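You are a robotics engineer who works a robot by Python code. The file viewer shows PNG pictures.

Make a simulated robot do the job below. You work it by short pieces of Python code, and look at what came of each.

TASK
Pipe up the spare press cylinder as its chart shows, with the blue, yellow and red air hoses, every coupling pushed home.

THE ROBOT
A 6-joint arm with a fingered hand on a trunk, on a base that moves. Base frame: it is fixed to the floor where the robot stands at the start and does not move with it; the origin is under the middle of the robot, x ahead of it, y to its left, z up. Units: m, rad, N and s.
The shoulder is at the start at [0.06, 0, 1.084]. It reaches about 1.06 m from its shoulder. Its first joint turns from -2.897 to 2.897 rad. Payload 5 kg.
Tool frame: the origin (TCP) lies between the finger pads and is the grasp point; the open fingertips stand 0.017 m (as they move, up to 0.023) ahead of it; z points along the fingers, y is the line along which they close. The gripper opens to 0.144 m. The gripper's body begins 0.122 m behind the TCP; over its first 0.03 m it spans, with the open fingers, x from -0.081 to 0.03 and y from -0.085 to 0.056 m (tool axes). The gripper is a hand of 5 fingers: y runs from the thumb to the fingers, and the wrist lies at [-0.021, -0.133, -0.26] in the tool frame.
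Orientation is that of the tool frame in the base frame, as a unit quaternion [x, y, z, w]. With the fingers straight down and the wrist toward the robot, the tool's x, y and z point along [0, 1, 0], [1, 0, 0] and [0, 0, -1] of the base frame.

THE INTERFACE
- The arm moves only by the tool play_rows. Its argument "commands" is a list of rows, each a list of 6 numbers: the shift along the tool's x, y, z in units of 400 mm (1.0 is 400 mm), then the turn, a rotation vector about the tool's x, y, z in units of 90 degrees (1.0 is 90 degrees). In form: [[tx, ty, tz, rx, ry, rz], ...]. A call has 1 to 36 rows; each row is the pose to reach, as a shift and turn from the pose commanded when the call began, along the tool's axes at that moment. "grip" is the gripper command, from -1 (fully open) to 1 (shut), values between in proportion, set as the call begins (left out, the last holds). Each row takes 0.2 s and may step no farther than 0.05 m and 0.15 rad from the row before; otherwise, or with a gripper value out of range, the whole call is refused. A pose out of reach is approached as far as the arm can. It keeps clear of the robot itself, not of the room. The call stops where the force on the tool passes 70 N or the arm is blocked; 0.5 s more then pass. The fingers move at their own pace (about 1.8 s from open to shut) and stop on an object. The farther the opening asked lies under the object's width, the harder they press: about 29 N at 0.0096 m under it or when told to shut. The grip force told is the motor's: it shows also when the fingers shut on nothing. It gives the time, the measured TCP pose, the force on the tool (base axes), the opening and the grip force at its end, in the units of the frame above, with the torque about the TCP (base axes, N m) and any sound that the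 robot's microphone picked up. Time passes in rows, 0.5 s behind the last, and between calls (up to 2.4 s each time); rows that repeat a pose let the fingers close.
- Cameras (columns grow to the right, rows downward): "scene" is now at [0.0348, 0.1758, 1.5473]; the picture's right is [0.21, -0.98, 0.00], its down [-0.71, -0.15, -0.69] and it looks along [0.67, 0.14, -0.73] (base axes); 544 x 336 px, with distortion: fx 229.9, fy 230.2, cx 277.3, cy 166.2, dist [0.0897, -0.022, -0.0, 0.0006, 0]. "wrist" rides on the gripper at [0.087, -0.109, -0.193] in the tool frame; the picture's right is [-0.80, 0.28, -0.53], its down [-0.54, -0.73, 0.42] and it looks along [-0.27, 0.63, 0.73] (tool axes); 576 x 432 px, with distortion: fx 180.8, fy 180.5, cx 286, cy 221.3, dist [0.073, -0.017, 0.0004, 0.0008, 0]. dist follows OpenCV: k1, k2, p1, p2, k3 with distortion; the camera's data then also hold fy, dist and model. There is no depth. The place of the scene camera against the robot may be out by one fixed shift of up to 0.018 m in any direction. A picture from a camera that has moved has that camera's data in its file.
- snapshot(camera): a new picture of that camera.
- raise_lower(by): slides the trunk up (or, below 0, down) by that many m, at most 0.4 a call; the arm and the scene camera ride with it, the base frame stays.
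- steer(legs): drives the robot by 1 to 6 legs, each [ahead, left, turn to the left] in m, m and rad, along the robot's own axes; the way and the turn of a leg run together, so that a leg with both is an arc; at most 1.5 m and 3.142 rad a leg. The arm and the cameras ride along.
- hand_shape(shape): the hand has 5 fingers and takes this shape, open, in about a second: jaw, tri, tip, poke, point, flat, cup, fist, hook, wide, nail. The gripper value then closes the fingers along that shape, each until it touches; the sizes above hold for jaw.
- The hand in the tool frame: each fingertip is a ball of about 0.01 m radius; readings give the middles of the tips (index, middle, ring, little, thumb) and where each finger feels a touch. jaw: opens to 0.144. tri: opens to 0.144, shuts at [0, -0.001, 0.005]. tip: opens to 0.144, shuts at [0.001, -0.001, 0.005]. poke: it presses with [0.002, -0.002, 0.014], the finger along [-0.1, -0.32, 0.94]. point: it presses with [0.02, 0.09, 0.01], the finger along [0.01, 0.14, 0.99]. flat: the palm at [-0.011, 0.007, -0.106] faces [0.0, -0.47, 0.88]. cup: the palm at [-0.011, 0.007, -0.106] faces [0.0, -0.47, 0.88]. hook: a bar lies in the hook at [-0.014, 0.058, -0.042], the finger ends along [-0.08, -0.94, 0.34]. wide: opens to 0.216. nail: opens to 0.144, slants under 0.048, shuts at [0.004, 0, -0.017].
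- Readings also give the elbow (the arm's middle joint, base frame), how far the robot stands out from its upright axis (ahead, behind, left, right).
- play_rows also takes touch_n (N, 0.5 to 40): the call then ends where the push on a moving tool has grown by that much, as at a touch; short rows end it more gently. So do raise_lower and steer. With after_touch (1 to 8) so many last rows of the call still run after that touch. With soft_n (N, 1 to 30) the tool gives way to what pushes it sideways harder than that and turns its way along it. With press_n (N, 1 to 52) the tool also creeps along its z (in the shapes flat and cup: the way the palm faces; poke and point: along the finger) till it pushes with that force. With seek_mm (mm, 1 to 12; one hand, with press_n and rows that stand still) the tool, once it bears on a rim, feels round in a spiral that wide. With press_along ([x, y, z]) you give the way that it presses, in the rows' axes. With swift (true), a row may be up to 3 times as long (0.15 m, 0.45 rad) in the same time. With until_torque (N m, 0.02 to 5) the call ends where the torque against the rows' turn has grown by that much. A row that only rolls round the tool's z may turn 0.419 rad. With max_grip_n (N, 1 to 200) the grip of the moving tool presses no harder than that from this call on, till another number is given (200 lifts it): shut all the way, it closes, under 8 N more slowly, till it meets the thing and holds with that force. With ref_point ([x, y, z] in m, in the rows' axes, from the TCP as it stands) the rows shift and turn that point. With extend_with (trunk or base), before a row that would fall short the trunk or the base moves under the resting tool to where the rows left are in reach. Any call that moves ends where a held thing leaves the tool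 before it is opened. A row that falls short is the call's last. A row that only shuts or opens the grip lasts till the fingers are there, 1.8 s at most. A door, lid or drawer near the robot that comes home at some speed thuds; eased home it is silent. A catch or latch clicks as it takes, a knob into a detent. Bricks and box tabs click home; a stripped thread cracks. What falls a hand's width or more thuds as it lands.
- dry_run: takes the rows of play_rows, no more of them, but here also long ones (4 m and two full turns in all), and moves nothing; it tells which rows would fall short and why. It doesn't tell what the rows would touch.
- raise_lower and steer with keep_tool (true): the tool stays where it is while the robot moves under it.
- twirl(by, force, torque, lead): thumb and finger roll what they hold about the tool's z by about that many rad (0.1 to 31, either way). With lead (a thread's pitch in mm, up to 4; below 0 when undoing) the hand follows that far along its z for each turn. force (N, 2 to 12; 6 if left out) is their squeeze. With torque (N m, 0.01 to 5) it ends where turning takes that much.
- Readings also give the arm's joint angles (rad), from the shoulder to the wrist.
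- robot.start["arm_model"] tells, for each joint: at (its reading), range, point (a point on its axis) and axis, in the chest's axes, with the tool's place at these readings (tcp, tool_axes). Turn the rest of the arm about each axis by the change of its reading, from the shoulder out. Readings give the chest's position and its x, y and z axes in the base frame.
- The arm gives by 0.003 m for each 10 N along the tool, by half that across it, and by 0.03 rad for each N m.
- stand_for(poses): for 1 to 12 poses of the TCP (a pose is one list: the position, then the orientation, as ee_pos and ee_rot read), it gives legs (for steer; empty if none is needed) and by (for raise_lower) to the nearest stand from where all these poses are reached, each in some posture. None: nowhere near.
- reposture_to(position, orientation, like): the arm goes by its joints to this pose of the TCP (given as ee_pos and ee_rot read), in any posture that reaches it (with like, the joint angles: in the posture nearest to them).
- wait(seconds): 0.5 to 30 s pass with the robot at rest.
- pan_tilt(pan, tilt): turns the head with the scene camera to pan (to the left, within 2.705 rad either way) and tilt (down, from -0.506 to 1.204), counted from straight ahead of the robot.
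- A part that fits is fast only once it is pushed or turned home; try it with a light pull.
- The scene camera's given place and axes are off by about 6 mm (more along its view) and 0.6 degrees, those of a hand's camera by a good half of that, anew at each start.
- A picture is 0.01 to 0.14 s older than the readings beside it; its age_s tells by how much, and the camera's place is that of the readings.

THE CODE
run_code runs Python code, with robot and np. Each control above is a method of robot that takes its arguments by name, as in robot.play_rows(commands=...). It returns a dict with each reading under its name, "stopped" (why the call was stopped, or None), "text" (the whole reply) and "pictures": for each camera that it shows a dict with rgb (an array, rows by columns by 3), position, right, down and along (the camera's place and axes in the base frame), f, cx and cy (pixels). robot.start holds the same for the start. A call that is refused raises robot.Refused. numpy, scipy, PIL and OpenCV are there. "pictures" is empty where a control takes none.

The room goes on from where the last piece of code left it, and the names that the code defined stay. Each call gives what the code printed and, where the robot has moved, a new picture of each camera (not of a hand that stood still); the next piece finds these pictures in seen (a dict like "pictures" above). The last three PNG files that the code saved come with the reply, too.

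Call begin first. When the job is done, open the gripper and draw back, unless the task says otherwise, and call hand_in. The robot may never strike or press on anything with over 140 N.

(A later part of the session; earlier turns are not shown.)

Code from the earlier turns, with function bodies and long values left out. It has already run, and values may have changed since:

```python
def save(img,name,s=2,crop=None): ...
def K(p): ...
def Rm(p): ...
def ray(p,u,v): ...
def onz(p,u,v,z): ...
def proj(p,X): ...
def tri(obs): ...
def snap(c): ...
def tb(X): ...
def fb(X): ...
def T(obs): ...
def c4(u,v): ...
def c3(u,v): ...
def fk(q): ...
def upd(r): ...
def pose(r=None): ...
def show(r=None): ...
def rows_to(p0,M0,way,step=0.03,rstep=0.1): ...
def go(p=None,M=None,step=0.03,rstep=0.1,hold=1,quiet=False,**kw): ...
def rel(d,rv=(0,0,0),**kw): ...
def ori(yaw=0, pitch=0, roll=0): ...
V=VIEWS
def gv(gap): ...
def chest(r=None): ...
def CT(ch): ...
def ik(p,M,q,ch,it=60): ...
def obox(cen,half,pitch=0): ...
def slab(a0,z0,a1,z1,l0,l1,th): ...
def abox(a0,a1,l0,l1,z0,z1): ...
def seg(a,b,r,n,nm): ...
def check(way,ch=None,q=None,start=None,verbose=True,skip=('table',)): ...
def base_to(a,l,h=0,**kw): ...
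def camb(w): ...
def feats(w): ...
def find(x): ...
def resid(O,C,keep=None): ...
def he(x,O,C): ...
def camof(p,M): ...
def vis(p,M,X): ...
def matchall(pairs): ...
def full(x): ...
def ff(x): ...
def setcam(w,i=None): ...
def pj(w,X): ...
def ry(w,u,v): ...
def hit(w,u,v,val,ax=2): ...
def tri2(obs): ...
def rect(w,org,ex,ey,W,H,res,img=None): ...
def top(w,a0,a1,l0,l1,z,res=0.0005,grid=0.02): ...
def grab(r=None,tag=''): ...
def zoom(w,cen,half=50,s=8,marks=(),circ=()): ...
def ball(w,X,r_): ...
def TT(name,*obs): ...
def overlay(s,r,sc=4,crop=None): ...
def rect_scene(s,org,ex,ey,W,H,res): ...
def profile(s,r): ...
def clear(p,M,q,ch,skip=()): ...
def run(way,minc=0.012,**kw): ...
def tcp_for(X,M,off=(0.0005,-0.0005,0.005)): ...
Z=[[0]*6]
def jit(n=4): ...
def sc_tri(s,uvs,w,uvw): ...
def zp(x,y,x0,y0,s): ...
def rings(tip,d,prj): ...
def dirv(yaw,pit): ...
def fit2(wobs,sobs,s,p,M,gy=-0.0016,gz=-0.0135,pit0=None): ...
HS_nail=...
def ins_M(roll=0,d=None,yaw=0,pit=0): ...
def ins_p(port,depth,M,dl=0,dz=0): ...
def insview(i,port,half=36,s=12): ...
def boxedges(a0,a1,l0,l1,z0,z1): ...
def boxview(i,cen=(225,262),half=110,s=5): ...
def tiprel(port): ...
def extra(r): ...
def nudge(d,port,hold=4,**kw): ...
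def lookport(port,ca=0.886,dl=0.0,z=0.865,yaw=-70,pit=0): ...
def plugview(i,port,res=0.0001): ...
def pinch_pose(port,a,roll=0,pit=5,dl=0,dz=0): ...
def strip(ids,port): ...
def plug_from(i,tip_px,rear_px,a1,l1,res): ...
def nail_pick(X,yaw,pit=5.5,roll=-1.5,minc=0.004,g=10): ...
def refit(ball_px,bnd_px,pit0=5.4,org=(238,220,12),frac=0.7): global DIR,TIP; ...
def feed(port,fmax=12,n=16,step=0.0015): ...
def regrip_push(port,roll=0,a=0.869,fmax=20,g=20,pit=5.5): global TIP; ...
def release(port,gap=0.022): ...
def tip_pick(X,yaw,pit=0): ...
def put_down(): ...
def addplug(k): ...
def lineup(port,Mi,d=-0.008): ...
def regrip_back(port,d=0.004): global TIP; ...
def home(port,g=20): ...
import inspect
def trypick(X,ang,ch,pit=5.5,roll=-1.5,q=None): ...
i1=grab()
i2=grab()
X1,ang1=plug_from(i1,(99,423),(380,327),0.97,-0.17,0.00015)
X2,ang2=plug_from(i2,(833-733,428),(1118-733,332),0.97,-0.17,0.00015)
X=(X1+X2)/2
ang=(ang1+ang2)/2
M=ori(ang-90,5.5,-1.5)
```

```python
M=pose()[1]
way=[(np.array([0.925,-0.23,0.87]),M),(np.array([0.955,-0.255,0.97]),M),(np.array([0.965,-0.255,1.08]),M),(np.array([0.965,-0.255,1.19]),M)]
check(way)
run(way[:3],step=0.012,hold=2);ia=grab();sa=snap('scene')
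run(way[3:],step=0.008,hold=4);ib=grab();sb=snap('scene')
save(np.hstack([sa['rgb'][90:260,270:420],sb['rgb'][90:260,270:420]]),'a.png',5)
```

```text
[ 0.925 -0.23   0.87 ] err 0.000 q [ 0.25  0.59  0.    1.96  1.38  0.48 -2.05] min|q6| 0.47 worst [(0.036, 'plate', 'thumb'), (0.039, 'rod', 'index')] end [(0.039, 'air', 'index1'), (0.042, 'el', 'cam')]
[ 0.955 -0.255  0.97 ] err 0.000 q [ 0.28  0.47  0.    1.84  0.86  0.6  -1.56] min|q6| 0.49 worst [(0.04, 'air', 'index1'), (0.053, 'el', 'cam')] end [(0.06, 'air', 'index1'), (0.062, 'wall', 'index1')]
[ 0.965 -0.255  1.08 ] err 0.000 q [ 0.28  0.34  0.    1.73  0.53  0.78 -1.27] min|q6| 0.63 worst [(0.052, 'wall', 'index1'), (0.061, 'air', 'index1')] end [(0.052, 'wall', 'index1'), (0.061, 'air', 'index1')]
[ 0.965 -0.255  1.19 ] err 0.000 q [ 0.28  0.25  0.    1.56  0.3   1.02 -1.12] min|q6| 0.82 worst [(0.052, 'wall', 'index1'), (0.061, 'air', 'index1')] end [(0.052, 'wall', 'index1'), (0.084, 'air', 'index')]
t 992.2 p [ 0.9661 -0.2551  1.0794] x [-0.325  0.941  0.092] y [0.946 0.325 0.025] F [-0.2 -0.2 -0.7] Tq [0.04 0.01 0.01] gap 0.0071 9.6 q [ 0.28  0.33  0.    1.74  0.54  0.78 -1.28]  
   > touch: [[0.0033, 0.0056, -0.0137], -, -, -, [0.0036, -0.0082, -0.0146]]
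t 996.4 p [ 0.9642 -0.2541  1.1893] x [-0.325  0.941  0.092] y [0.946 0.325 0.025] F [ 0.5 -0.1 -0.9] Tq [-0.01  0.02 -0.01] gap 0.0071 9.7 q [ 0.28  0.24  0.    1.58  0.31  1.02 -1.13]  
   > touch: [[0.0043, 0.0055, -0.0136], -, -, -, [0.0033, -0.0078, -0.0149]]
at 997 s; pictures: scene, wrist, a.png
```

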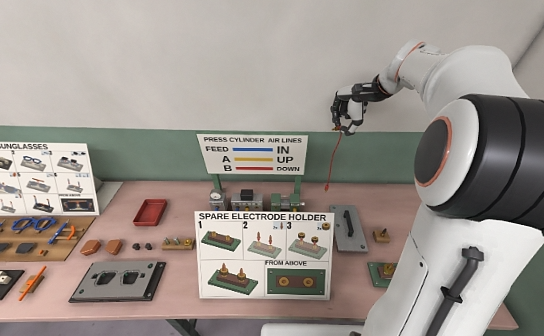

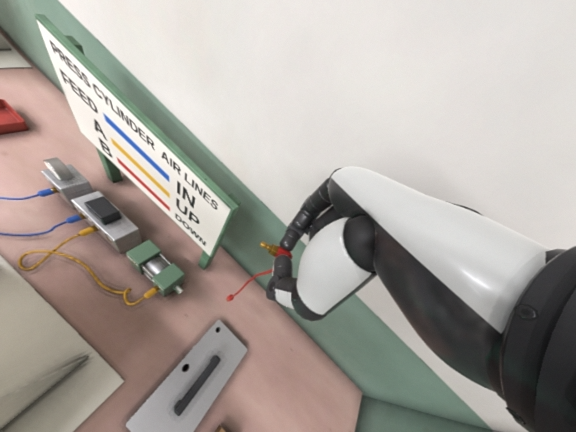

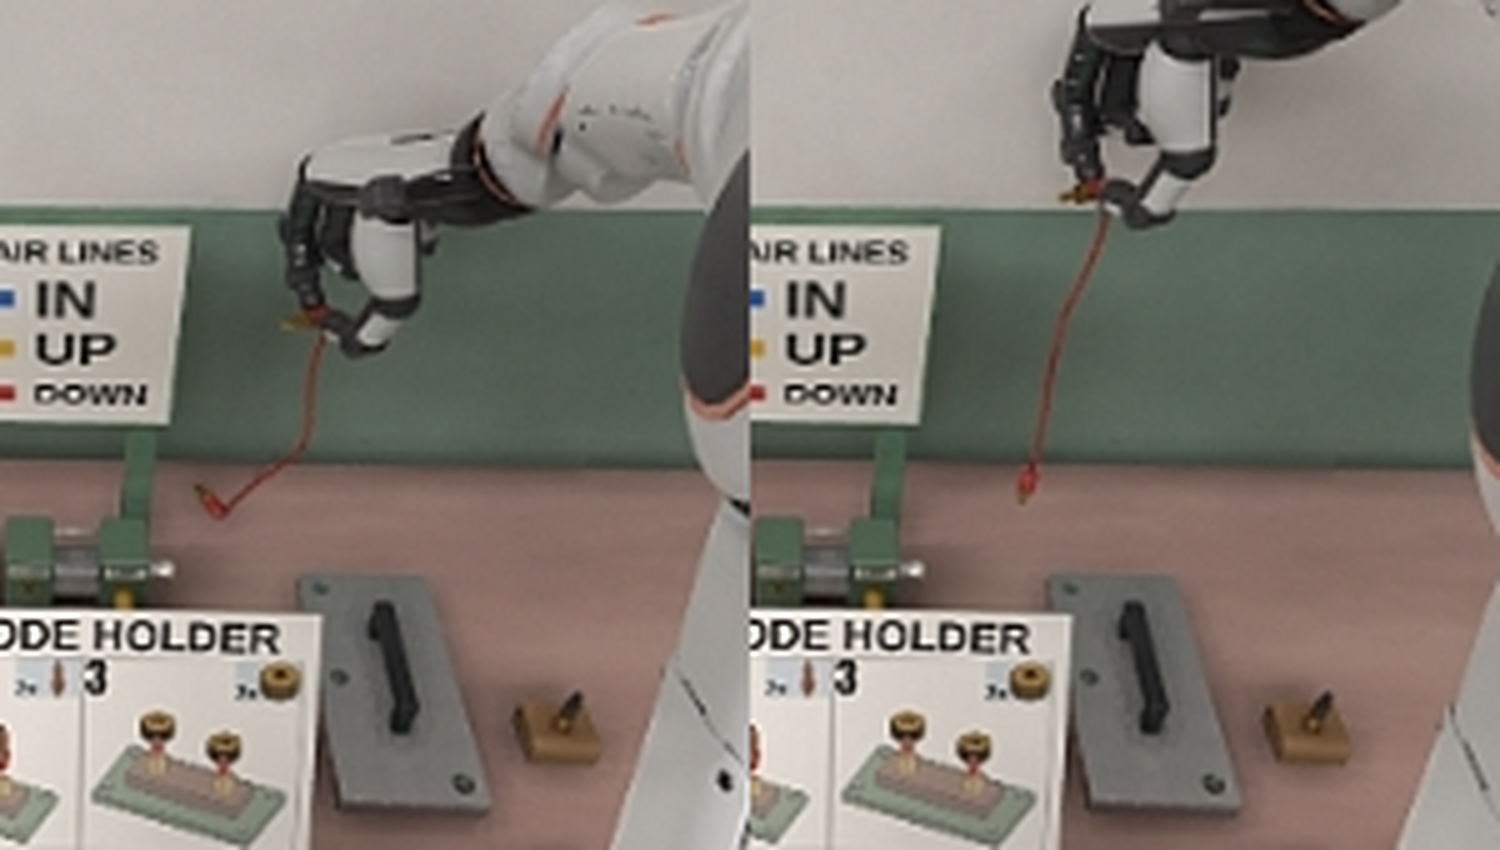

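```python
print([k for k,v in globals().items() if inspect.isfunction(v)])
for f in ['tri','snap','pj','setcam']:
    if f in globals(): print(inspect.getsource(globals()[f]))
TIP=np.array([.036,-.003,-.0108]);DIR=dirv(np.radians(-1),np.radians(5.5))
M0=ins_M(0)
way=[(np.array([0.96,-0.255,1.22]),M),(np.array([0.89,-0.235,1.22]),M),(np.array([0.89,-0.235,1.22]),ori(-35,5.5,0)),(np.array([0.89,-0.225,1.22]),M0)]
check(way)
```

```text
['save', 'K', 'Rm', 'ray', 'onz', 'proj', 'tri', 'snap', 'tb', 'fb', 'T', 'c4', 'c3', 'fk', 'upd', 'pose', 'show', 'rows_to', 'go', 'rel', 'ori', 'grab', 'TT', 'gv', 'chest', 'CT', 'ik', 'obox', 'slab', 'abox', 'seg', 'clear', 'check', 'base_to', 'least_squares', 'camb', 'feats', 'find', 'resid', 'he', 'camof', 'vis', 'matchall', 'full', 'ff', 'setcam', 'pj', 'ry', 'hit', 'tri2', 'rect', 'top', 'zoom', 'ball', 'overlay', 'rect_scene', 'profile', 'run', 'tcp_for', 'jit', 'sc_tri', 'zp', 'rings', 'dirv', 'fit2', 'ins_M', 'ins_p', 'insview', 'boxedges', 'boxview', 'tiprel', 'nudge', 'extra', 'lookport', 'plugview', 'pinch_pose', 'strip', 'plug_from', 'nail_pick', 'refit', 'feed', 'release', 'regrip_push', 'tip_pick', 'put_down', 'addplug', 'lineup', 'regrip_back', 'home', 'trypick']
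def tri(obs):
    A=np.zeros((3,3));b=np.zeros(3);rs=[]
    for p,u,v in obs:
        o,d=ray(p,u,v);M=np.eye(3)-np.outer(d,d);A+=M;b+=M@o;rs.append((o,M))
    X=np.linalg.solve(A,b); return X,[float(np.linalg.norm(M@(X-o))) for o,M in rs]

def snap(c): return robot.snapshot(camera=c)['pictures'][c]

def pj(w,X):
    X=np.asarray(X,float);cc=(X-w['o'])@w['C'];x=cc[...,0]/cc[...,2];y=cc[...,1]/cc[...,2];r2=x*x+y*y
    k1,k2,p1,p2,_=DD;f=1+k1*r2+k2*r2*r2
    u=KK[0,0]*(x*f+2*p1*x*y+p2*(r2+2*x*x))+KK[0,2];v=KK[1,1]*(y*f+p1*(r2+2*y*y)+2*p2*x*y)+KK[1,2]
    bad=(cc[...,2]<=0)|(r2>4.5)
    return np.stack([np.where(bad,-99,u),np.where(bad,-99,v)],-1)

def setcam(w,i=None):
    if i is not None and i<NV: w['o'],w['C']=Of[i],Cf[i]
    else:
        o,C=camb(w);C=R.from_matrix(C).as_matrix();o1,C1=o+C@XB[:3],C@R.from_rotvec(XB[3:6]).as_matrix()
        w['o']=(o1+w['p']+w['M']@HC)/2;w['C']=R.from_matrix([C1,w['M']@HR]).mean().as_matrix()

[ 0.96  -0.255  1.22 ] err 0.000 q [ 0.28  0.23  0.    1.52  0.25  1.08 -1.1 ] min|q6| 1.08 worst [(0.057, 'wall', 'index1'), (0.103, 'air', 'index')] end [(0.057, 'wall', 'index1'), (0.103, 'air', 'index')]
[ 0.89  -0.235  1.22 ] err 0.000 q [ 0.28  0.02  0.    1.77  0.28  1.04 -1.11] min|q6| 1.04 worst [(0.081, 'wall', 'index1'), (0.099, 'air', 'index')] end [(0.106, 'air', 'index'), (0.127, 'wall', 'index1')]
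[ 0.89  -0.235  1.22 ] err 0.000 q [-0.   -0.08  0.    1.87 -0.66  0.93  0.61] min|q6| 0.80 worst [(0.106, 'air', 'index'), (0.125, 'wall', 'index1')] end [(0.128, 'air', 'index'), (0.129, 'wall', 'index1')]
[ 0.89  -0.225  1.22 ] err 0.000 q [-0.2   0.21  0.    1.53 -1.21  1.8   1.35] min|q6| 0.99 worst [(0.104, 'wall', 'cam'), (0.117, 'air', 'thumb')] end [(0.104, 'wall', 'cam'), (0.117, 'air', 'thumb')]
at 997 s; pictures: none, as the robot has not moved
```

```python
run(way,step=0.01,rstep=0.06,hold=2);r=upd(robot.wait(seconds=2))
ib=grab();sb=snap('scene')
save(np.hstack([zoom({'rgb':sb['rgb']},(320,170),60,6),zoom(V[ib],(260,270),60,6)]),'a.png',1)
```

```text
t 1010.7 p [ 0.8889 -0.2254  1.2198] x [ 0.995 -0.021  0.098] y [-0.022 -1.     0.006] F [-0.8 -0.  -0.7] Tq [0.03 0.01 0.01] gap 0.0071 9.8 q [-0.2   0.21  0.    1.54 -1.22  1.8   1.36]  
   > touch: [[0.0038, 0.0055, -0.0145], -, -, -, [0.0031, -0.0084, -0.015]]
at 1013 s; pictures: scene, wrist, a.png
```

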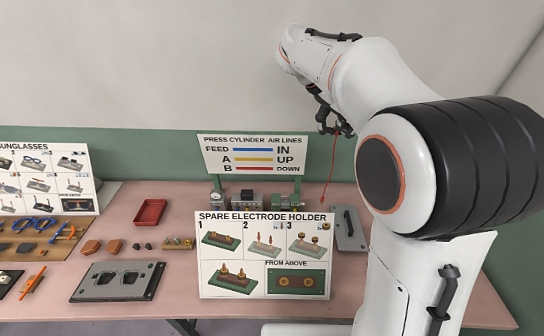

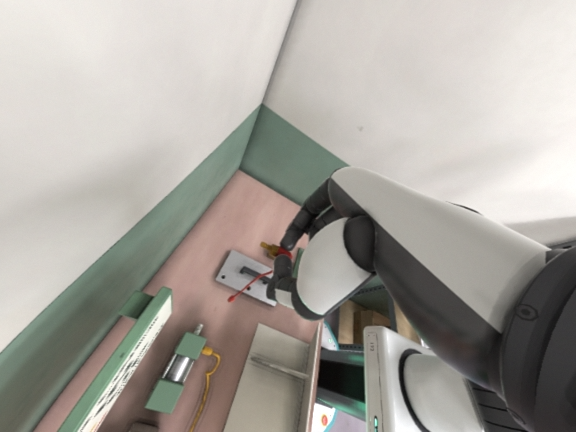

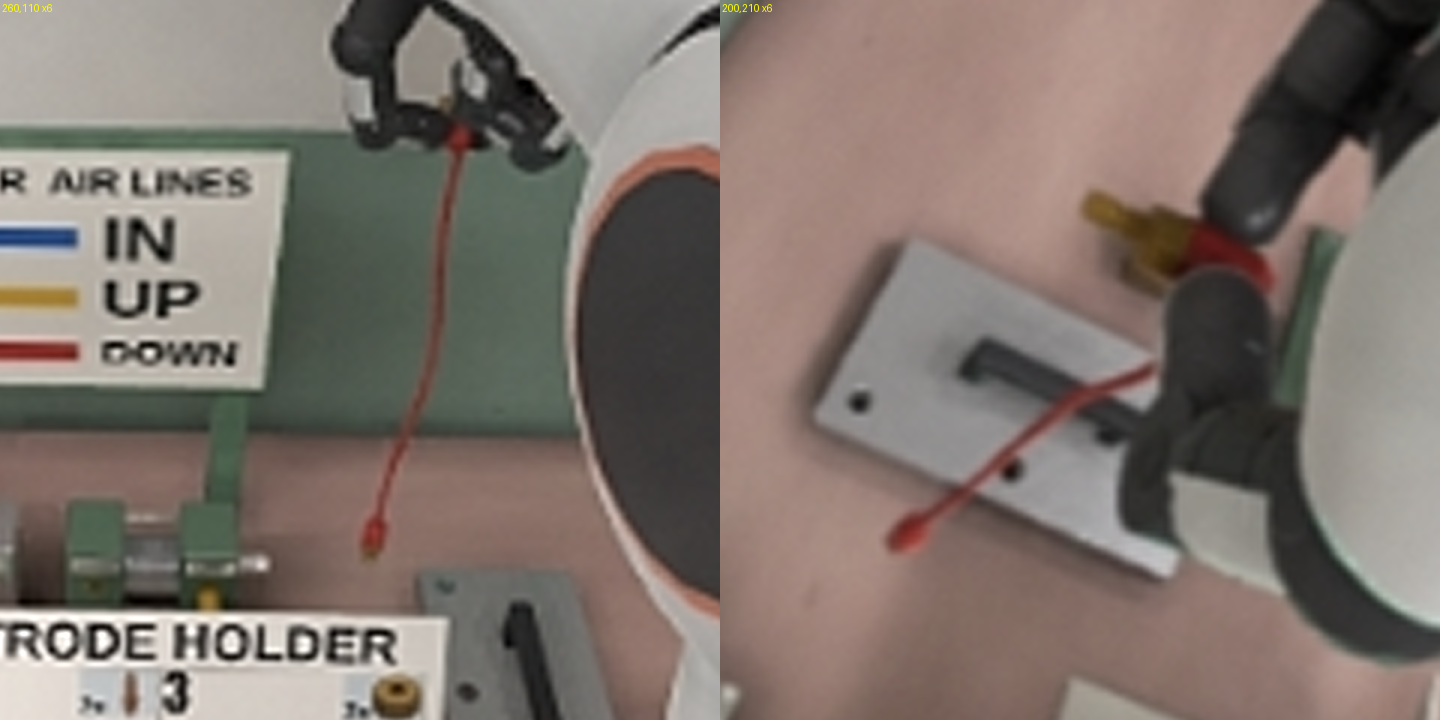

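```python
f=lambda x,y,ox,oy:(ox+(x+.5)/6-.5,oy+(y+.5)/6-.5)
print('sleeve',sc_tri(sb,f(375,530,260,110),V[ib],f(908-720,533,200,210)))
print('rear',sc_tri(sb,f(379,515,260,110),V[ib],f(924-720,520,200,210)))
print('nose',sc_tri(sb,f(367,558,260,110),V[ib],f(893-720,545,200,210)))
p,M=pose();print('held rear',p+M@(TIP-DIR*0.044))
```

```text
sleeve [ 0.887  -0.2154  0.9435]
rear [ 0.8858 -0.2168  0.9601]
nose [ 0.8865 -0.2145  0.9152]
held rear [ 0.8797 -0.2231  1.2339]
at 1013 s; pictures: none, as the robot has not moved
```

```python
way=[(np.array([0.875,-0.246,1.20]),M0),(np.array([0.875,-0.246,1.112]),M0),(np.array([0.85,-0.224,1.097]),M0),(np.array([0.832,-0.185,1.065]),M0)]
check(way)
run(way[:2],step=0.007,hold=4);ia=grab()
run(way[2:],step=0.005,hold=3);ib=grab()
save(np.hstack([top(V[k],0.76,0.96,-0.32,-0.08,0.8065,0.0004) for k in (ia,ib)]),'a.png',1)
```

```text
[ 0.875 -0.246  1.2  ] err 0.000 q [-0.17  0.17  0.    1.64 -1.18  1.7   1.4 ] min|q6| 1.70 worst [(0.119, 'wall', 'cam'), (0.121, 'air', 'thumb')] end [(0.119, 'wall', 'cam'), (0.121, 'air', 'thumb')]
[ 0.875 -0.246  1.112] err 0.000 q [-0.17  0.23  0.    1.79 -1.12  1.5   1.62] min|q6| 1.50 worst [(0.104, 'air', 'thumb'), (0.119, 'wall', 'cam')] end [(0.104, 'air', 'thumb'), (0.119, 'wall', 'cam')]
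[ 0.85  -0.224  1.097] err 0.000 q [-0.22  0.19  0.    1.87 -1.12  1.49  1.7 ] min|q6| 1.49 worst [(0.096, 'el', 'curl'), (0.119, 'air', 'thenar')] end [(0.096, 'el', 'curl'), (0.119, 'air', 'thenar')]
[ 0.832 -0.185  1.065] err 0.000 q [-0.31  0.21  0.    1.93 -1.1   1.47  1.82] min|q6| 1.47 worst [(0.058, 'el', 'curl'), (0.118, 'air', 'cam')] end [(0.058, 'el', 'curl'), (0.118, 'air', 'cam')]
t 1018.1 p [ 0.8758 -0.2436  1.1127] x [ 0.995 -0.011  0.095] y [-0.011 -1.    -0.001] F [ 0.6 -0.3 -0.9] Tq [-0.    0.01  0.  ] gap 0.0071 10.3 q [-0.17  0.22  0.    1.79 -1.12  1.49  1.62]  
   > touch: [[0.0032, 0.0055, -0.0131], -, -, -, [0.0035, -0.0082, -0.0151]]
t 1023.6 p [ 0.8324 -0.1853  1.068 ] x [ 0.995 -0.014  0.095] y [-0.013 -1.    -0.006] F [ 0.6  0.4 -0.3] Tq [-0.02  0.02  0.01] gap 0.0071 9.9 q [-0.3   0.19  0.    1.94 -1.1   1.47  1.8 ]  
   > touch: [[0.0041, 0.005, -0.0144], -, -, -, [0.0022, -0.0077, -0.0142]]
at 1024 s; pictures: scene, wrist, a.png
```

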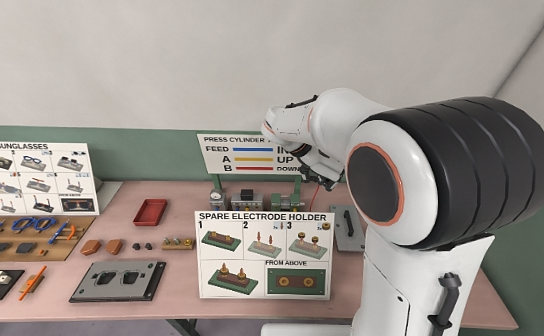

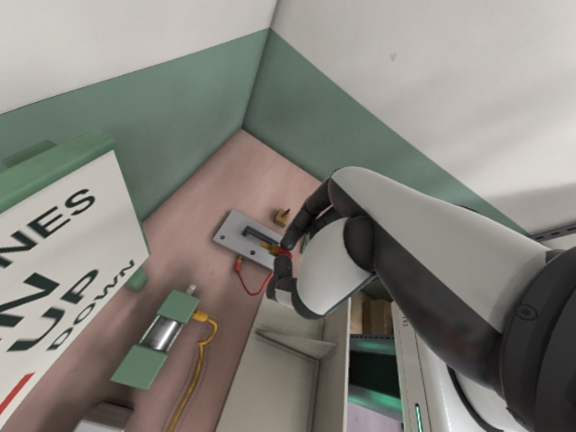

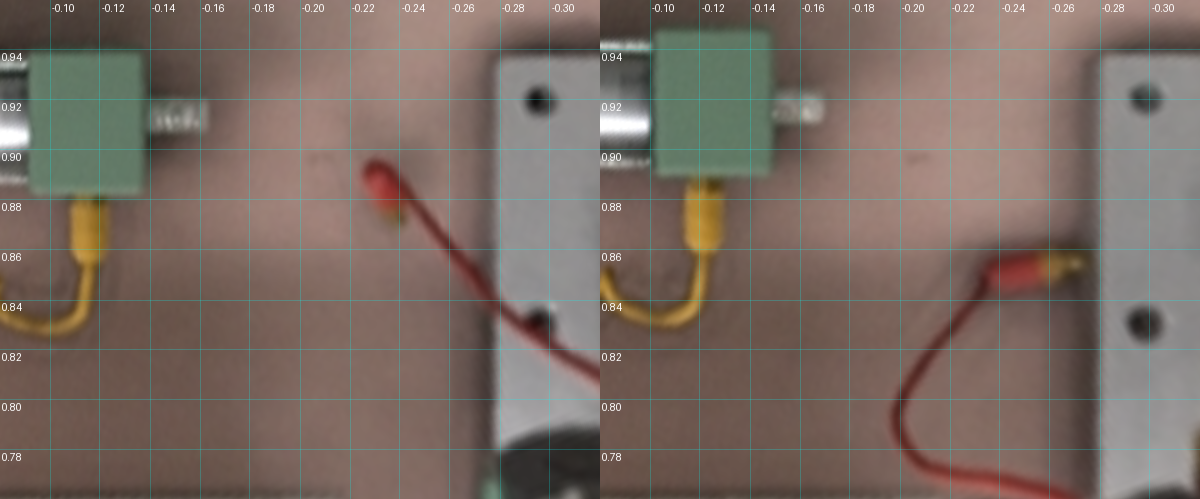

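```python
Mi=ins_M(20);pB=ins_p('B',-0.012,Mi);print(pB)
run([(np.array([0.845,-0.11,1.04]),M0)],step=0.008,hold=1)
base_to(0.27,0.12,keep_tool=True)
way=[(np.array([0.85,-0.04,0.99]),M0),(np.array([0.85,0.0,0.94]),ins_M(10)),(pB+[0.002,-0.005,0.05],Mi),(pB,Mi)]
check(way)
run(way[:2],step=0.007,rstep=0.05,hold=3);i=grab()
save(V[i]['rgb'][150:432,130:400],'a.png',3)
```

```text
[0.844  0.0456 0.8364]
t 1026.4 p [ 0.8438 -0.1112  1.0384] x [ 0.995 -0.013  0.098] y [-0.014 -1.     0.002] F [ 0.3 -0.3 -0.9] Tq [ 0.   -0.01  0.03] gap 0.0071 9.8 q [-0.44  0.33  0.    1.84 -1.09  1.52  1.9 ]  
   > touch: [[0.0041, 0.0049, -0.0145], -, -, -, [0.0035, -0.0083, -0.015]]
base [0.2706 0.1199 1.1727 0.0071]
t 1033.1 p [ 0.8451 -0.1101  1.0388] x [ 0.995 -0.013  0.097] y [-0.013 -1.     0.004] F [ 0.3 -0.1 -0.1] Tq [-0.05  0.01 -0.03] gap 0.0071 10.0 q [ 0.2   0.24  0.    1.96 -1.12  1.06  1.66]  
   > touch: [[0.0041, 0.0052, -0.0137], -, -, -, [0.0032, -0.0081, -0.0148]]
[ 0.85 -0.04  0.99] err 0.000 q [ 0.06  0.32  0.    2.   -1.15  1.07  1.85] min|q6| 1.06 worst [(0.042, 'el', 'curl'), (0.053, 'air', 'cam')] end [(0.042, 'el', 'curl'), (0.053, 'air', 'cam')]
[0.85 0.   0.94] err 0.000 q [ 0.08  0.38  0.    2.01 -0.93  0.91  1.83] min|q6| 0.91 worst [(0.031, 'el', 'knuck'), (0.045, 'air', 'cam')] end [(0.031, 'el', 'palm'), (0.044, 'air', 'cam')]
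[0.846  0.0406 0.8864] err 0.000 q [ 0.09  0.46  0.    2.02 -0.7   0.73  1.77] min|q6| 0.73 worst [(0.028, 'el', 'palm'), (0.045, 'air', 'cam')] end [(0.032, 'el', 'palm'), (0.033, 'cyl', 'index')]
[0.844  0.0456 0.8364] err 0.000 q [ 0.08  0.56  0.    2.02 -0.75  0.63  1.9 ] min|q6| 0.63 worst [(0.013, 'pA', 'thumb'), (0.03, 'cyl', 'index1')] end [(0.013, 'pA', 'thumb'), (0.03, 'cyl', 'index1')]
t 1039.1 p [ 0.8514 -0.0003  0.9404] x [ 0.995 -0.034  0.093] y [-0.018 -0.986 -0.169] F [-0.   0.1 -0.4] Tq [-0.02 -0.02  0.01] gap 0.0071 10.1 q [ 0.07  0.37  0.    2.01 -0.94  0.91  1.84]  
   > touch: [[0.0042, 0.0051, -0.014], -, -, -, [0.0031, -0.0071, -0.0151]]
at 1039 s; pictures: scene, wrist, a.png
```

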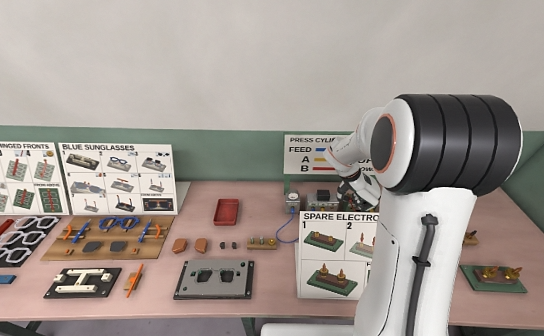

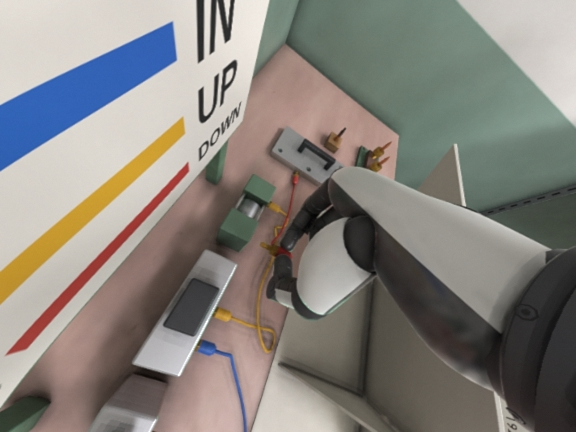

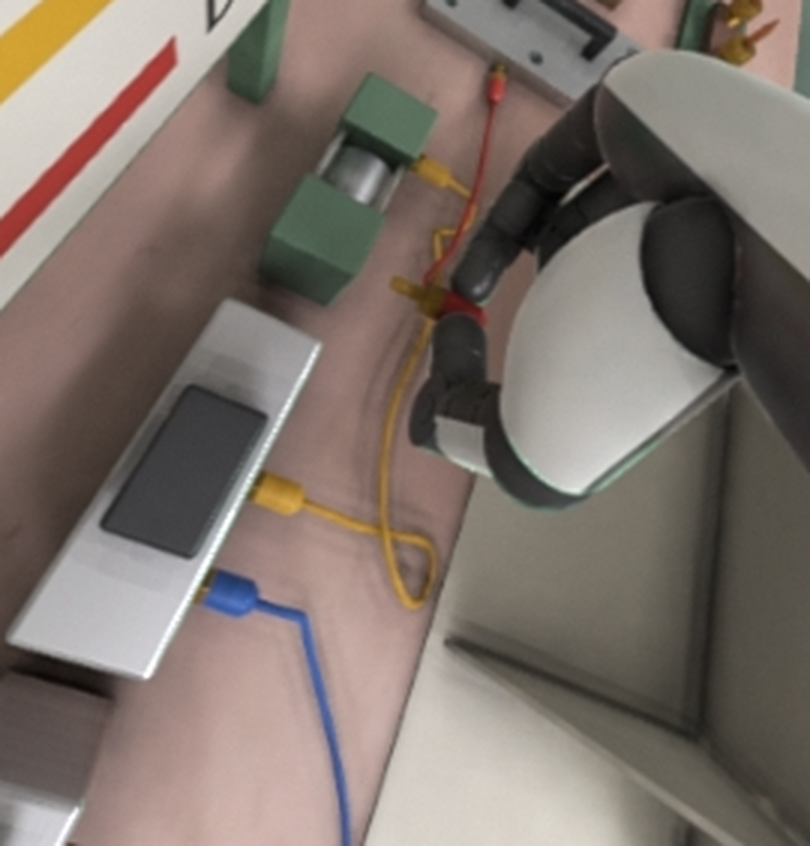

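```python
run(way[2:],step=0.005,rstep=0.05,hold=3);i=grab()
save(insview(i,'B',30),'a.png',1)
save(top(V[i],0.76,0.96,-0.30,-0.06,0.8065,0.0004),'b.png',1)
```

```text
t 1045.5 p [0.8442 0.0453 0.8379] x [ 0.995 -0.053  0.084] y [-0.021 -0.94  -0.341] F [-0.4  0.1 -0.5] Tq [ 0.01 -0.03 -0.01] gap 0.0063 10.0 q [ 0.08  0.56  0.    2.03 -0.76  0.63  1.91]  
   > touch: [[0.0036, 0.0053, -0.0142], -, -, -, [0.0033, -0.0074, -0.0152]]
at 1046 s; pictures: scene, wrist, a.png, b.png
```

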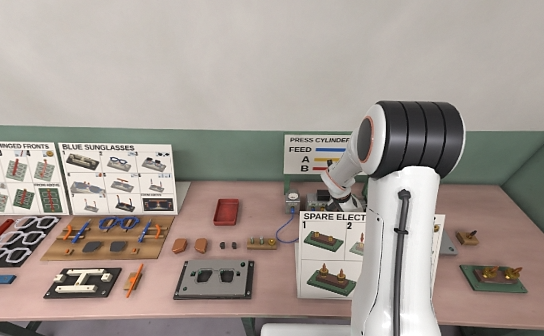

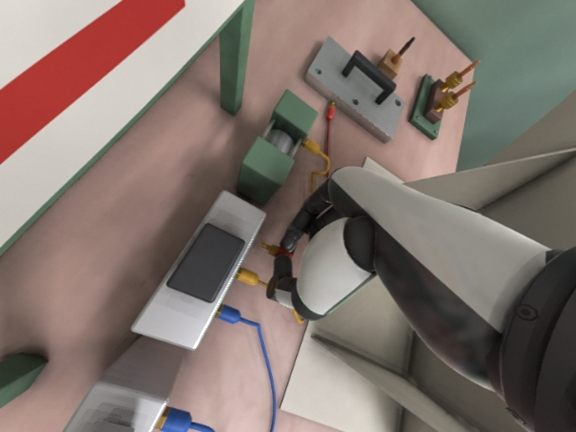

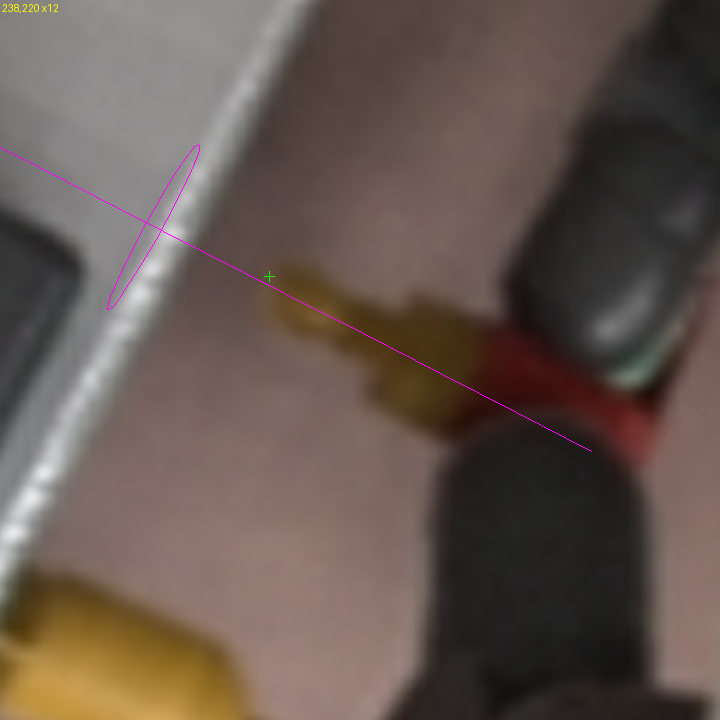

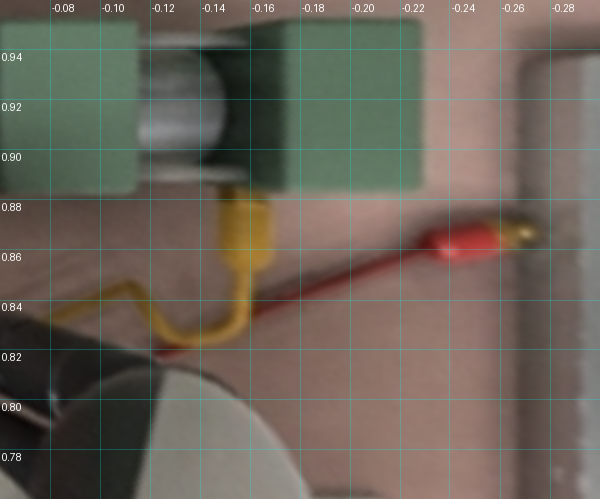

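```python
refit((301,298),(466,381),pit0=5.5,frac=0.45);print(TIP,DIR)
Mi=ins_M(20);i=lineup('B',Mi)
e=tiprel('B')
if np.abs(e[1:]-[0,0.0006]).max()>0.0008: nudge([0.0015,-e[1]*0.6,(0.0006-e[2])*0.6],'B')
i=grab();save(insview(i,'B',30),'a.png',1)
```

```text
tip [ 0.035  -0.0033 -0.0103] yaw,pitch [-2.9  5.5] shift [0. 0.] res [ 0.   0.1  0.1 -0.5 -0.3  0.2  0.   0.   0. ]
[ 0.0353 -0.0033 -0.0103] [ 0.9951 -0.0225  0.0963]
t 1046.7 p [0.8492 0.0476 0.8363] x [ 0.995 -0.053  0.085] y [-0.021 -0.937 -0.348] F [ 0.1 -0.2  0.1] Tq [0.01 0.01 0.  ] gap 0.0063 10.3 q [ 0.08  0.56  0.    2.02 -0.74  0.63  1.89]  
   > touch: [[0.0028, 0.0054, -0.0139], -, -, -, [0.0031, -0.0077, -0.0152]]
[-0.0074  0.0023 -0.0005]
d [ 2.     -1.8532  0.917 ] tip [-6.2 -1.8 -0.2] F [ 0.2 -0.4 -0.4] Tq [-0.    0.01  0.  ] gap 0.0063 10.1 [[4, 5, -14], None, None, None, [3, -8, -16]] []
d [1.5    1.0586 0.5077] tip [-4.2  0.7  1.1] F [-0.   0.1 -0.5] Tq [ 0.01  0.   -0.02] gap 0.0063 10.1 [[4, 5, -14], None, None, None, [3, -8, -15]] []
at 1050 s; pictures: scene, wrist, a.png
```

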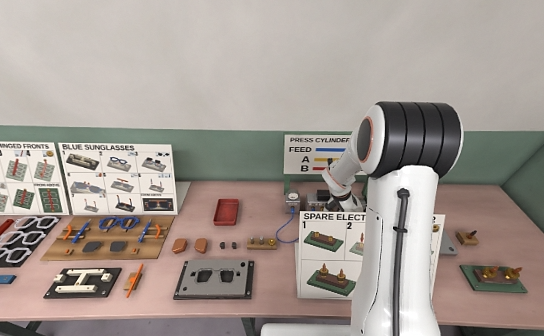

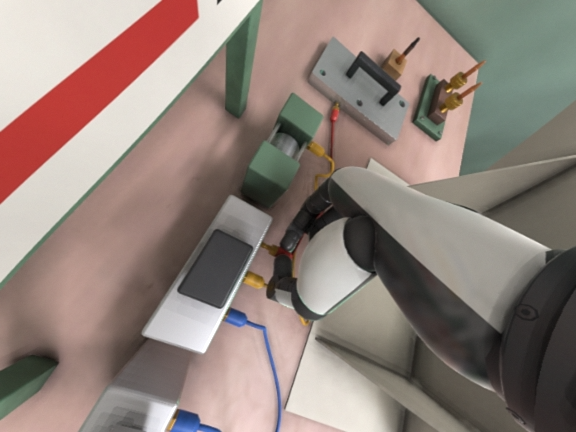

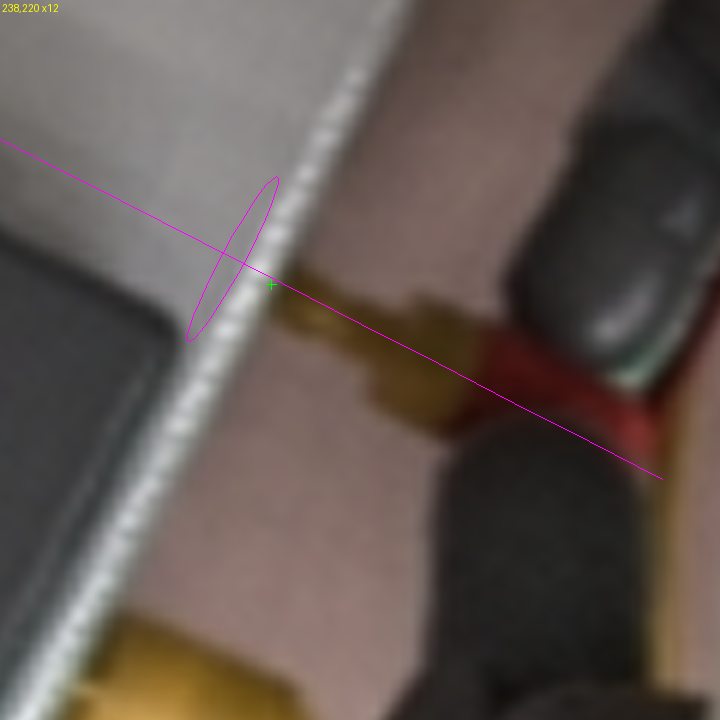

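```python
feed.c=np.array([0,-0.0003,0]);feed('B',fmax=7,n=13);i=grab()
save(insview(i,'B',30),'a.png',1)
```

```text
d [ 1.5 -0.3  0. ] tip [-2.6 -1.   1.6] F [ 0.2  0.2 -0.1] Tq [ 0.01 -0.01 -0.03] gap 0.0063 9.9 [[4, 5, -14], None, None, None, [3, -7, -15]] []
d [1.5 0.  0. ] tip [-1.9 -0.6  1.3] F [ 0.1  0.3 -0.2] Tq [-0.04  0.01  0.  ] gap 0.0063 9.6 [[4, 5, -14], None, None, None, [3, -8, -15]] []
d [1.5 0.  0. ] tip [1.4 0.6 0.3] F [-0.1  0.1 -0.1] Tq [ 0.02 -0.01  0.01] gap 0.0063 10.5 [[4, 5, -14], None, None, None, [3, -8, -15]] []
d [1.5 0.  0. ] tip [ 2.2 -0.6  1.7] F [-0.3 -0.4 -0.1] Tq [-0.01  0.01  0.04] gap 0.0063 10.1 [[3, 5, -14], None, None, None, [3, -8, -16]] []
d [1.5 0.  0. ] tip [ 3.2 -1.8  1.5] F [-2.1 -0.3 -0.3] Tq [ 0.    0.   -0.04] gap 0.0057 10.2 [[4, 4, -13], None, None, None, [3, -8, -14]] []
d [1.5 0.  0. ] tip [ 3.9 -1.7  1.3] F [-2.6 -0.8  0.1] Tq [-0.01 -0.09 -0.01] gap 0.0057 9.6 [[4, 4, -13], None, None, None, [4, -8, -14]] []
d [1.5 0.  0. ] tip [ 5.4 -1.   0.9] F [-4.3 -0.7  0.1] Tq [ 0.03 -0.06 -0.02] gap 0.0057 10.1 [[4, 4, -13], None, None, None, [2, -7, -14]] []
d [1.5 0.  0. ] tip [ 6.  -1.7  0.7] F [-5.6 -0.9  0.2] Tq [ 0.01 -0.06  0.  ] gap 0.0056 10.1 [[4, 3, -13], None, None, None, [2, -8, -14]] []
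d [ 1.5    -0.2754  0.    ] tip [ 6.4 -1.8  0.4] F [-6.6 -1.   0.3] Tq [-0.02 -0.08 -0.02] gap 0.0056 10.0 [[4, 4, -14], None, None, None, [2, -8, -14]] []
d [ 1.5    -0.2912  0.    ] tip [ 8.  -1.9  0.1] F [-6.5 -0.4  1.2] Tq [ 0.   -0.11 -0.01] gap 0.0052 10.3 [[3, 4, -14], None, None, None, [3, -8, -14]] []
d [1.5   0.    0.348] tip [ 8.6 -2.   0.1] F [-8.7 -0.3  2.2] Tq [ 0.02 -0.13 -0.05] gap 0.0052 10.2 [[4, 4, -12], None, None, None, [3, -8, -14]] []
at 1062 s; pictures: scene, wrist, a.png
```

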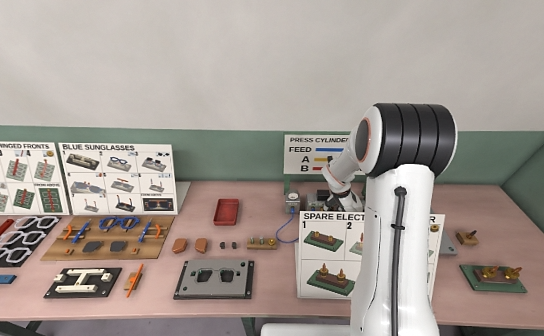

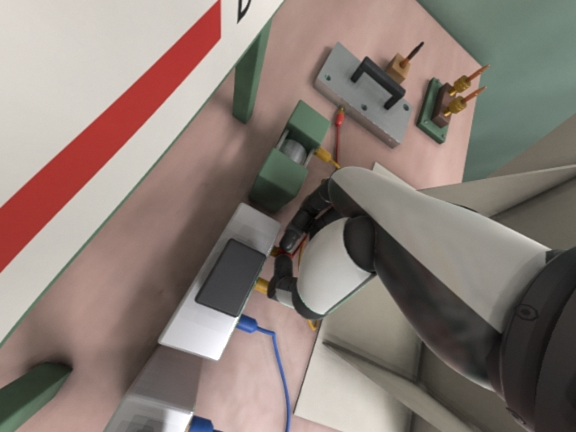

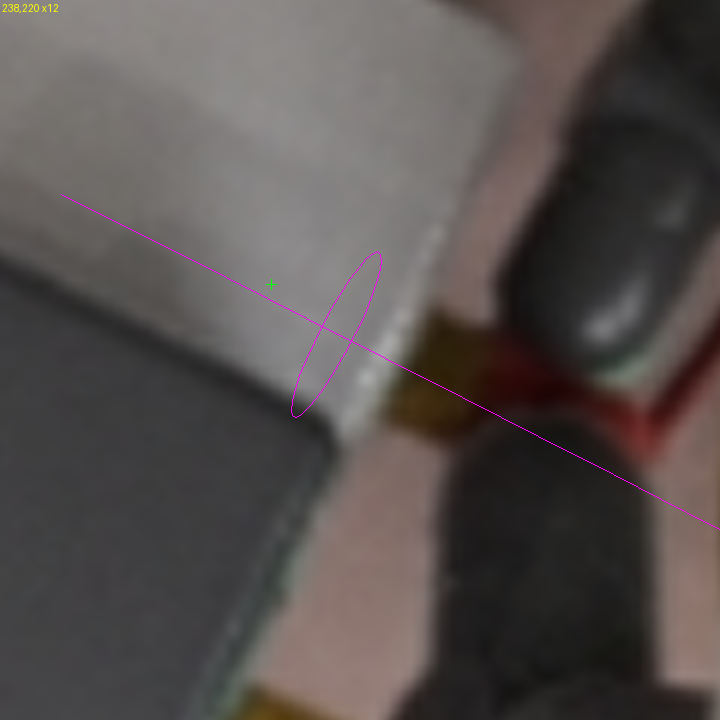

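```python
ok=home('B');i=grab();print(ok)
save(insview(i,'B',30),'a.png',1)
```

```text
d [0 0 0] tip [ 9.7 -0.8 -0.6] F [-8.3  0.3  2.1] Tq [ 0.01 -0.16  0.02] gap 0.0046 19.4 [[2, 3, -11], None, None, None, [2, -7, -12]] []
d [1.5 0.  0. ] tip [10.1 -0.8 -0.4] F [-9.8  0.   1.9] Tq [-0.03 -0.16 -0.06] gap 0.0045 20.3 [[2, 3, -11], None, None, None, [1, -8, -12]] []
d [1.5   0.    0.579] tip [10.2 -0.7  1.7] F [-11.8  -0.3   1.8] Tq [-0.01 -0.23 -0.05] gap 0.0043 20.1 [[2, 5, -11], None, None, None, [1, -7, -14]] []
d [1.5   0.    0.531] tip [10.3 -0.6  1.8] F [-12.1   0.2   1.9] Tq [ 0.   -0.16 -0.05] gap 0.0045 20.4 [[2, 6, -10], None, None, None, [2, -7, -12]] []
d [1.5  0.   0.57] tip [12.2 -1.2  1.2] F [-15.2   2.3   3.2] Tq [-0.02 -0.24 -0.06] gap 0.0045 20.2 [[2, 5, -11], None, None, None, [2, -7, -13]] []
d [1.5    0.6844 0.8   ] tip [11.5 -1.   2.4] F [-15.1   0.6   0.9] Tq [-0.   -0.16 -0.09] gap 0.0047 20.1 [[2, 4, -11], None, None, None, [2, -7, -12]] []
d [1.5   0.    0.282] tip [15.3  0.2  2.9] F [-12.7   0.7   1. ] Tq [-0.03 -0.16 -0.02] gap 0.0044 20.4 [[4, 4, -12], None, None, None, [2, -7, -12]] ['heard: snap']
SNAP
d [1.5 0.  0.3] tip [15.8  0.3  2.7] F [-15.1  -0.3   0.8] Tq [-0.02 -0.19 -0.07] gap 0.0044 20.7 [[2, 6, -12], None, None, None, [2, -7, -12]] []
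d [1.5 0.  0. ] tip [18.9 -0.2  2.7] F [-16.8  -0.    0.7] Tq [-0.03 -0.21 -0.18] gap 0.0042 20.1 [[2, 5, -11], None, None, None, [0, -6, -12]] []
d [1.5 0.  0. ] tip [19.4 -0.3  2.9] F [-15.4  -0.1  -1.8] Tq [ 0.02 -0.24 -0.13] gap 0.0034 19.3 [[2, 5, -11], None, None, None, [-2, -8, -11]] []
d [ 1.5    0.    -0.534] tip [20.1  0.4  3.8] F [-18.4   1.7   0.6] Tq [-0.01 -0.25 -0.11] gap 0.0032 19.8 [[2, 4, -11], None, None, None, [-2, -7, -12]] []
True
at 1074 s; pictures: scene, wrist, a.png
```

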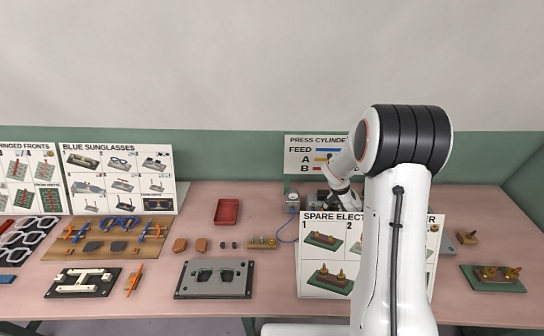

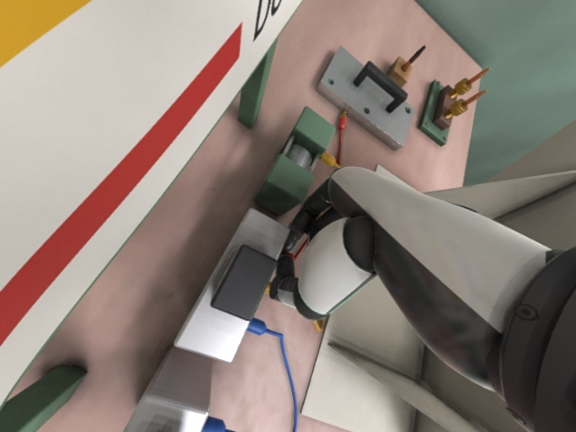

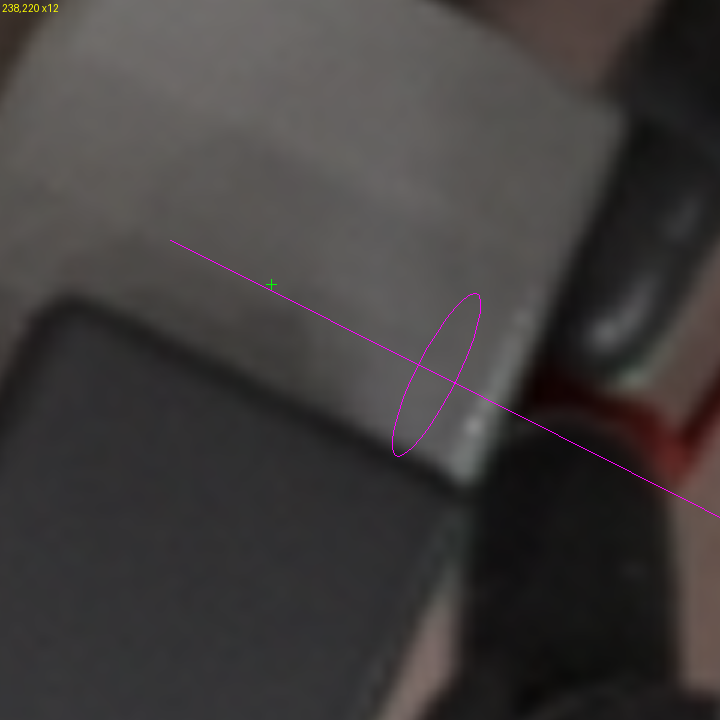

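```python
release('B',0.02)
rel([-0.005,0,0.002],step=0.002);rel([-0.004,0,0.02],step=0.004);rel([-0.008,0,0.03],step=0.008)
addplug('B')
p,M=lookport('B',z=0.90,dl=0.02)
run([(p,M)],step=0.015,hold=3);i=grab()
save(np.hstack([plugview(i,'A'),plugview(i,'B')]),'a.png',1)
M=ori(-75,0,0)
run([(np.array([0.85,-0.19,0.95]),M)],step=0.015,hold=3);i1=grab()
run([(np.array([0.86,-0.30,0.95]),M)],step=0.015,hold=3);i2=grab()
save(np.vstack([top(V[k],0.76,0.94,-0.30,0.1,0.8065,0.0004) for k in (i,i1,i2)]),'b.png',1)
```

```text
d [0 0 0] tip [20.1  0.4  3.8] F [-18.1   1.8   0.8] Tq [-0.06 -0.25 -0.12] gap 0.0032 19.8 [[2, 4, -11], None, None, None, [-2, -7, -12]] []
d [-5.  0.  0.] tip [20.   0.5  3.7] F [-8.3 -0.8  0.7] Tq [ 0.02 -0.16 -0.06] gap 0.0043 14.2 [[3, 4, -12], None, None, None, [-1, -7, -11]] []
d [-3.3044  0.      0.    ] tip [17.6 -0.8  3.7] F [-3.   0.5 -0.9] Tq [-0.01 -0.04 -0.04] gap 0.0035 9.9 [[3, 3, -11], None, None, None, [1, -8, -13]] []
t 1080.1 p [0.8753 0.0441 0.8406] x [ 0.995 -0.051  0.086] y [-0.018 -0.936 -0.35 ] F [-0.1 -0.3  0.6] Tq [ 0.02  0.04 -0.02] gap 0.0212 0.1 q [ 0.08  0.6   0.    1.93 -0.71  0.68  1.83]  
t 1081.2 p [0.8709 0.0446 0.8438] x [ 0.995 -0.051  0.086] y [-0.018 -0.936 -0.35 ] F [-0.4  0.7 -0.7] Tq [-0.01  0.01 -0.01] gap 0.0212 0.0 q [ 0.08  0.59  0.    1.94 -0.71  0.68  1.83]  
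t 1082.7 p [0.8661 0.044  0.8617] x [ 0.995 -0.051  0.086] y [-0.018 -0.936 -0.35 ] F [-0.7  0.6 -0.2] Tq [-0.06  0.01  0.02] gap 0.0212 0.0 q [ 0.08  0.54  0.    1.96 -0.7   0.7   1.79]  
t 1083.9 p [0.8573 0.045  0.8927] x [ 0.995 -0.051  0.086] y [-0.018 -0.936 -0.35 ] F [-0.1 -0.8  0.2] Tq [ 0.02  0.01 -0.02] gap 0.0212 0.1 q [ 0.08  0.46  0.    1.99 -0.68  0.76  1.74]  
t 1086.2 p [ 0.8461 -0.0678  0.8999] x [0.94  0.342 0.   ] y [ 0.342 -0.94   0.   ] F [-0.2  0.1  0.4] Tq [0.   0.   0.01] gap 0.0212 0.1 q [ 0.16  0.44  0.    2.09 -1.36  0.71  1.89]  
t 1089.3 p [ 0.8498 -0.19    0.951 ] x [0.965 0.262 0.   ] y [ 0.262 -0.965  0.   ] F [-0.   0.4  0.4] Tq [0.03 0.   0.02] gap 0.0212 0.1 q [ 0.39  0.43  0.    1.93 -1.19  0.7   1.56]  
t 1091.6 p [ 0.8617 -0.2989  0.95  ] x [ 0.965  0.262 -0.001] y [ 0.262 -0.965 -0.003] F [-0.5  0.1  0.4] Tq [-0.03 -0.    0.  ] gap 0.0212 0.2 q [ 0.56  0.56  0.    1.72 -1.08  0.62  1.32]
at 1092 s; pictures: scene, wrist, a.png, b.png
```

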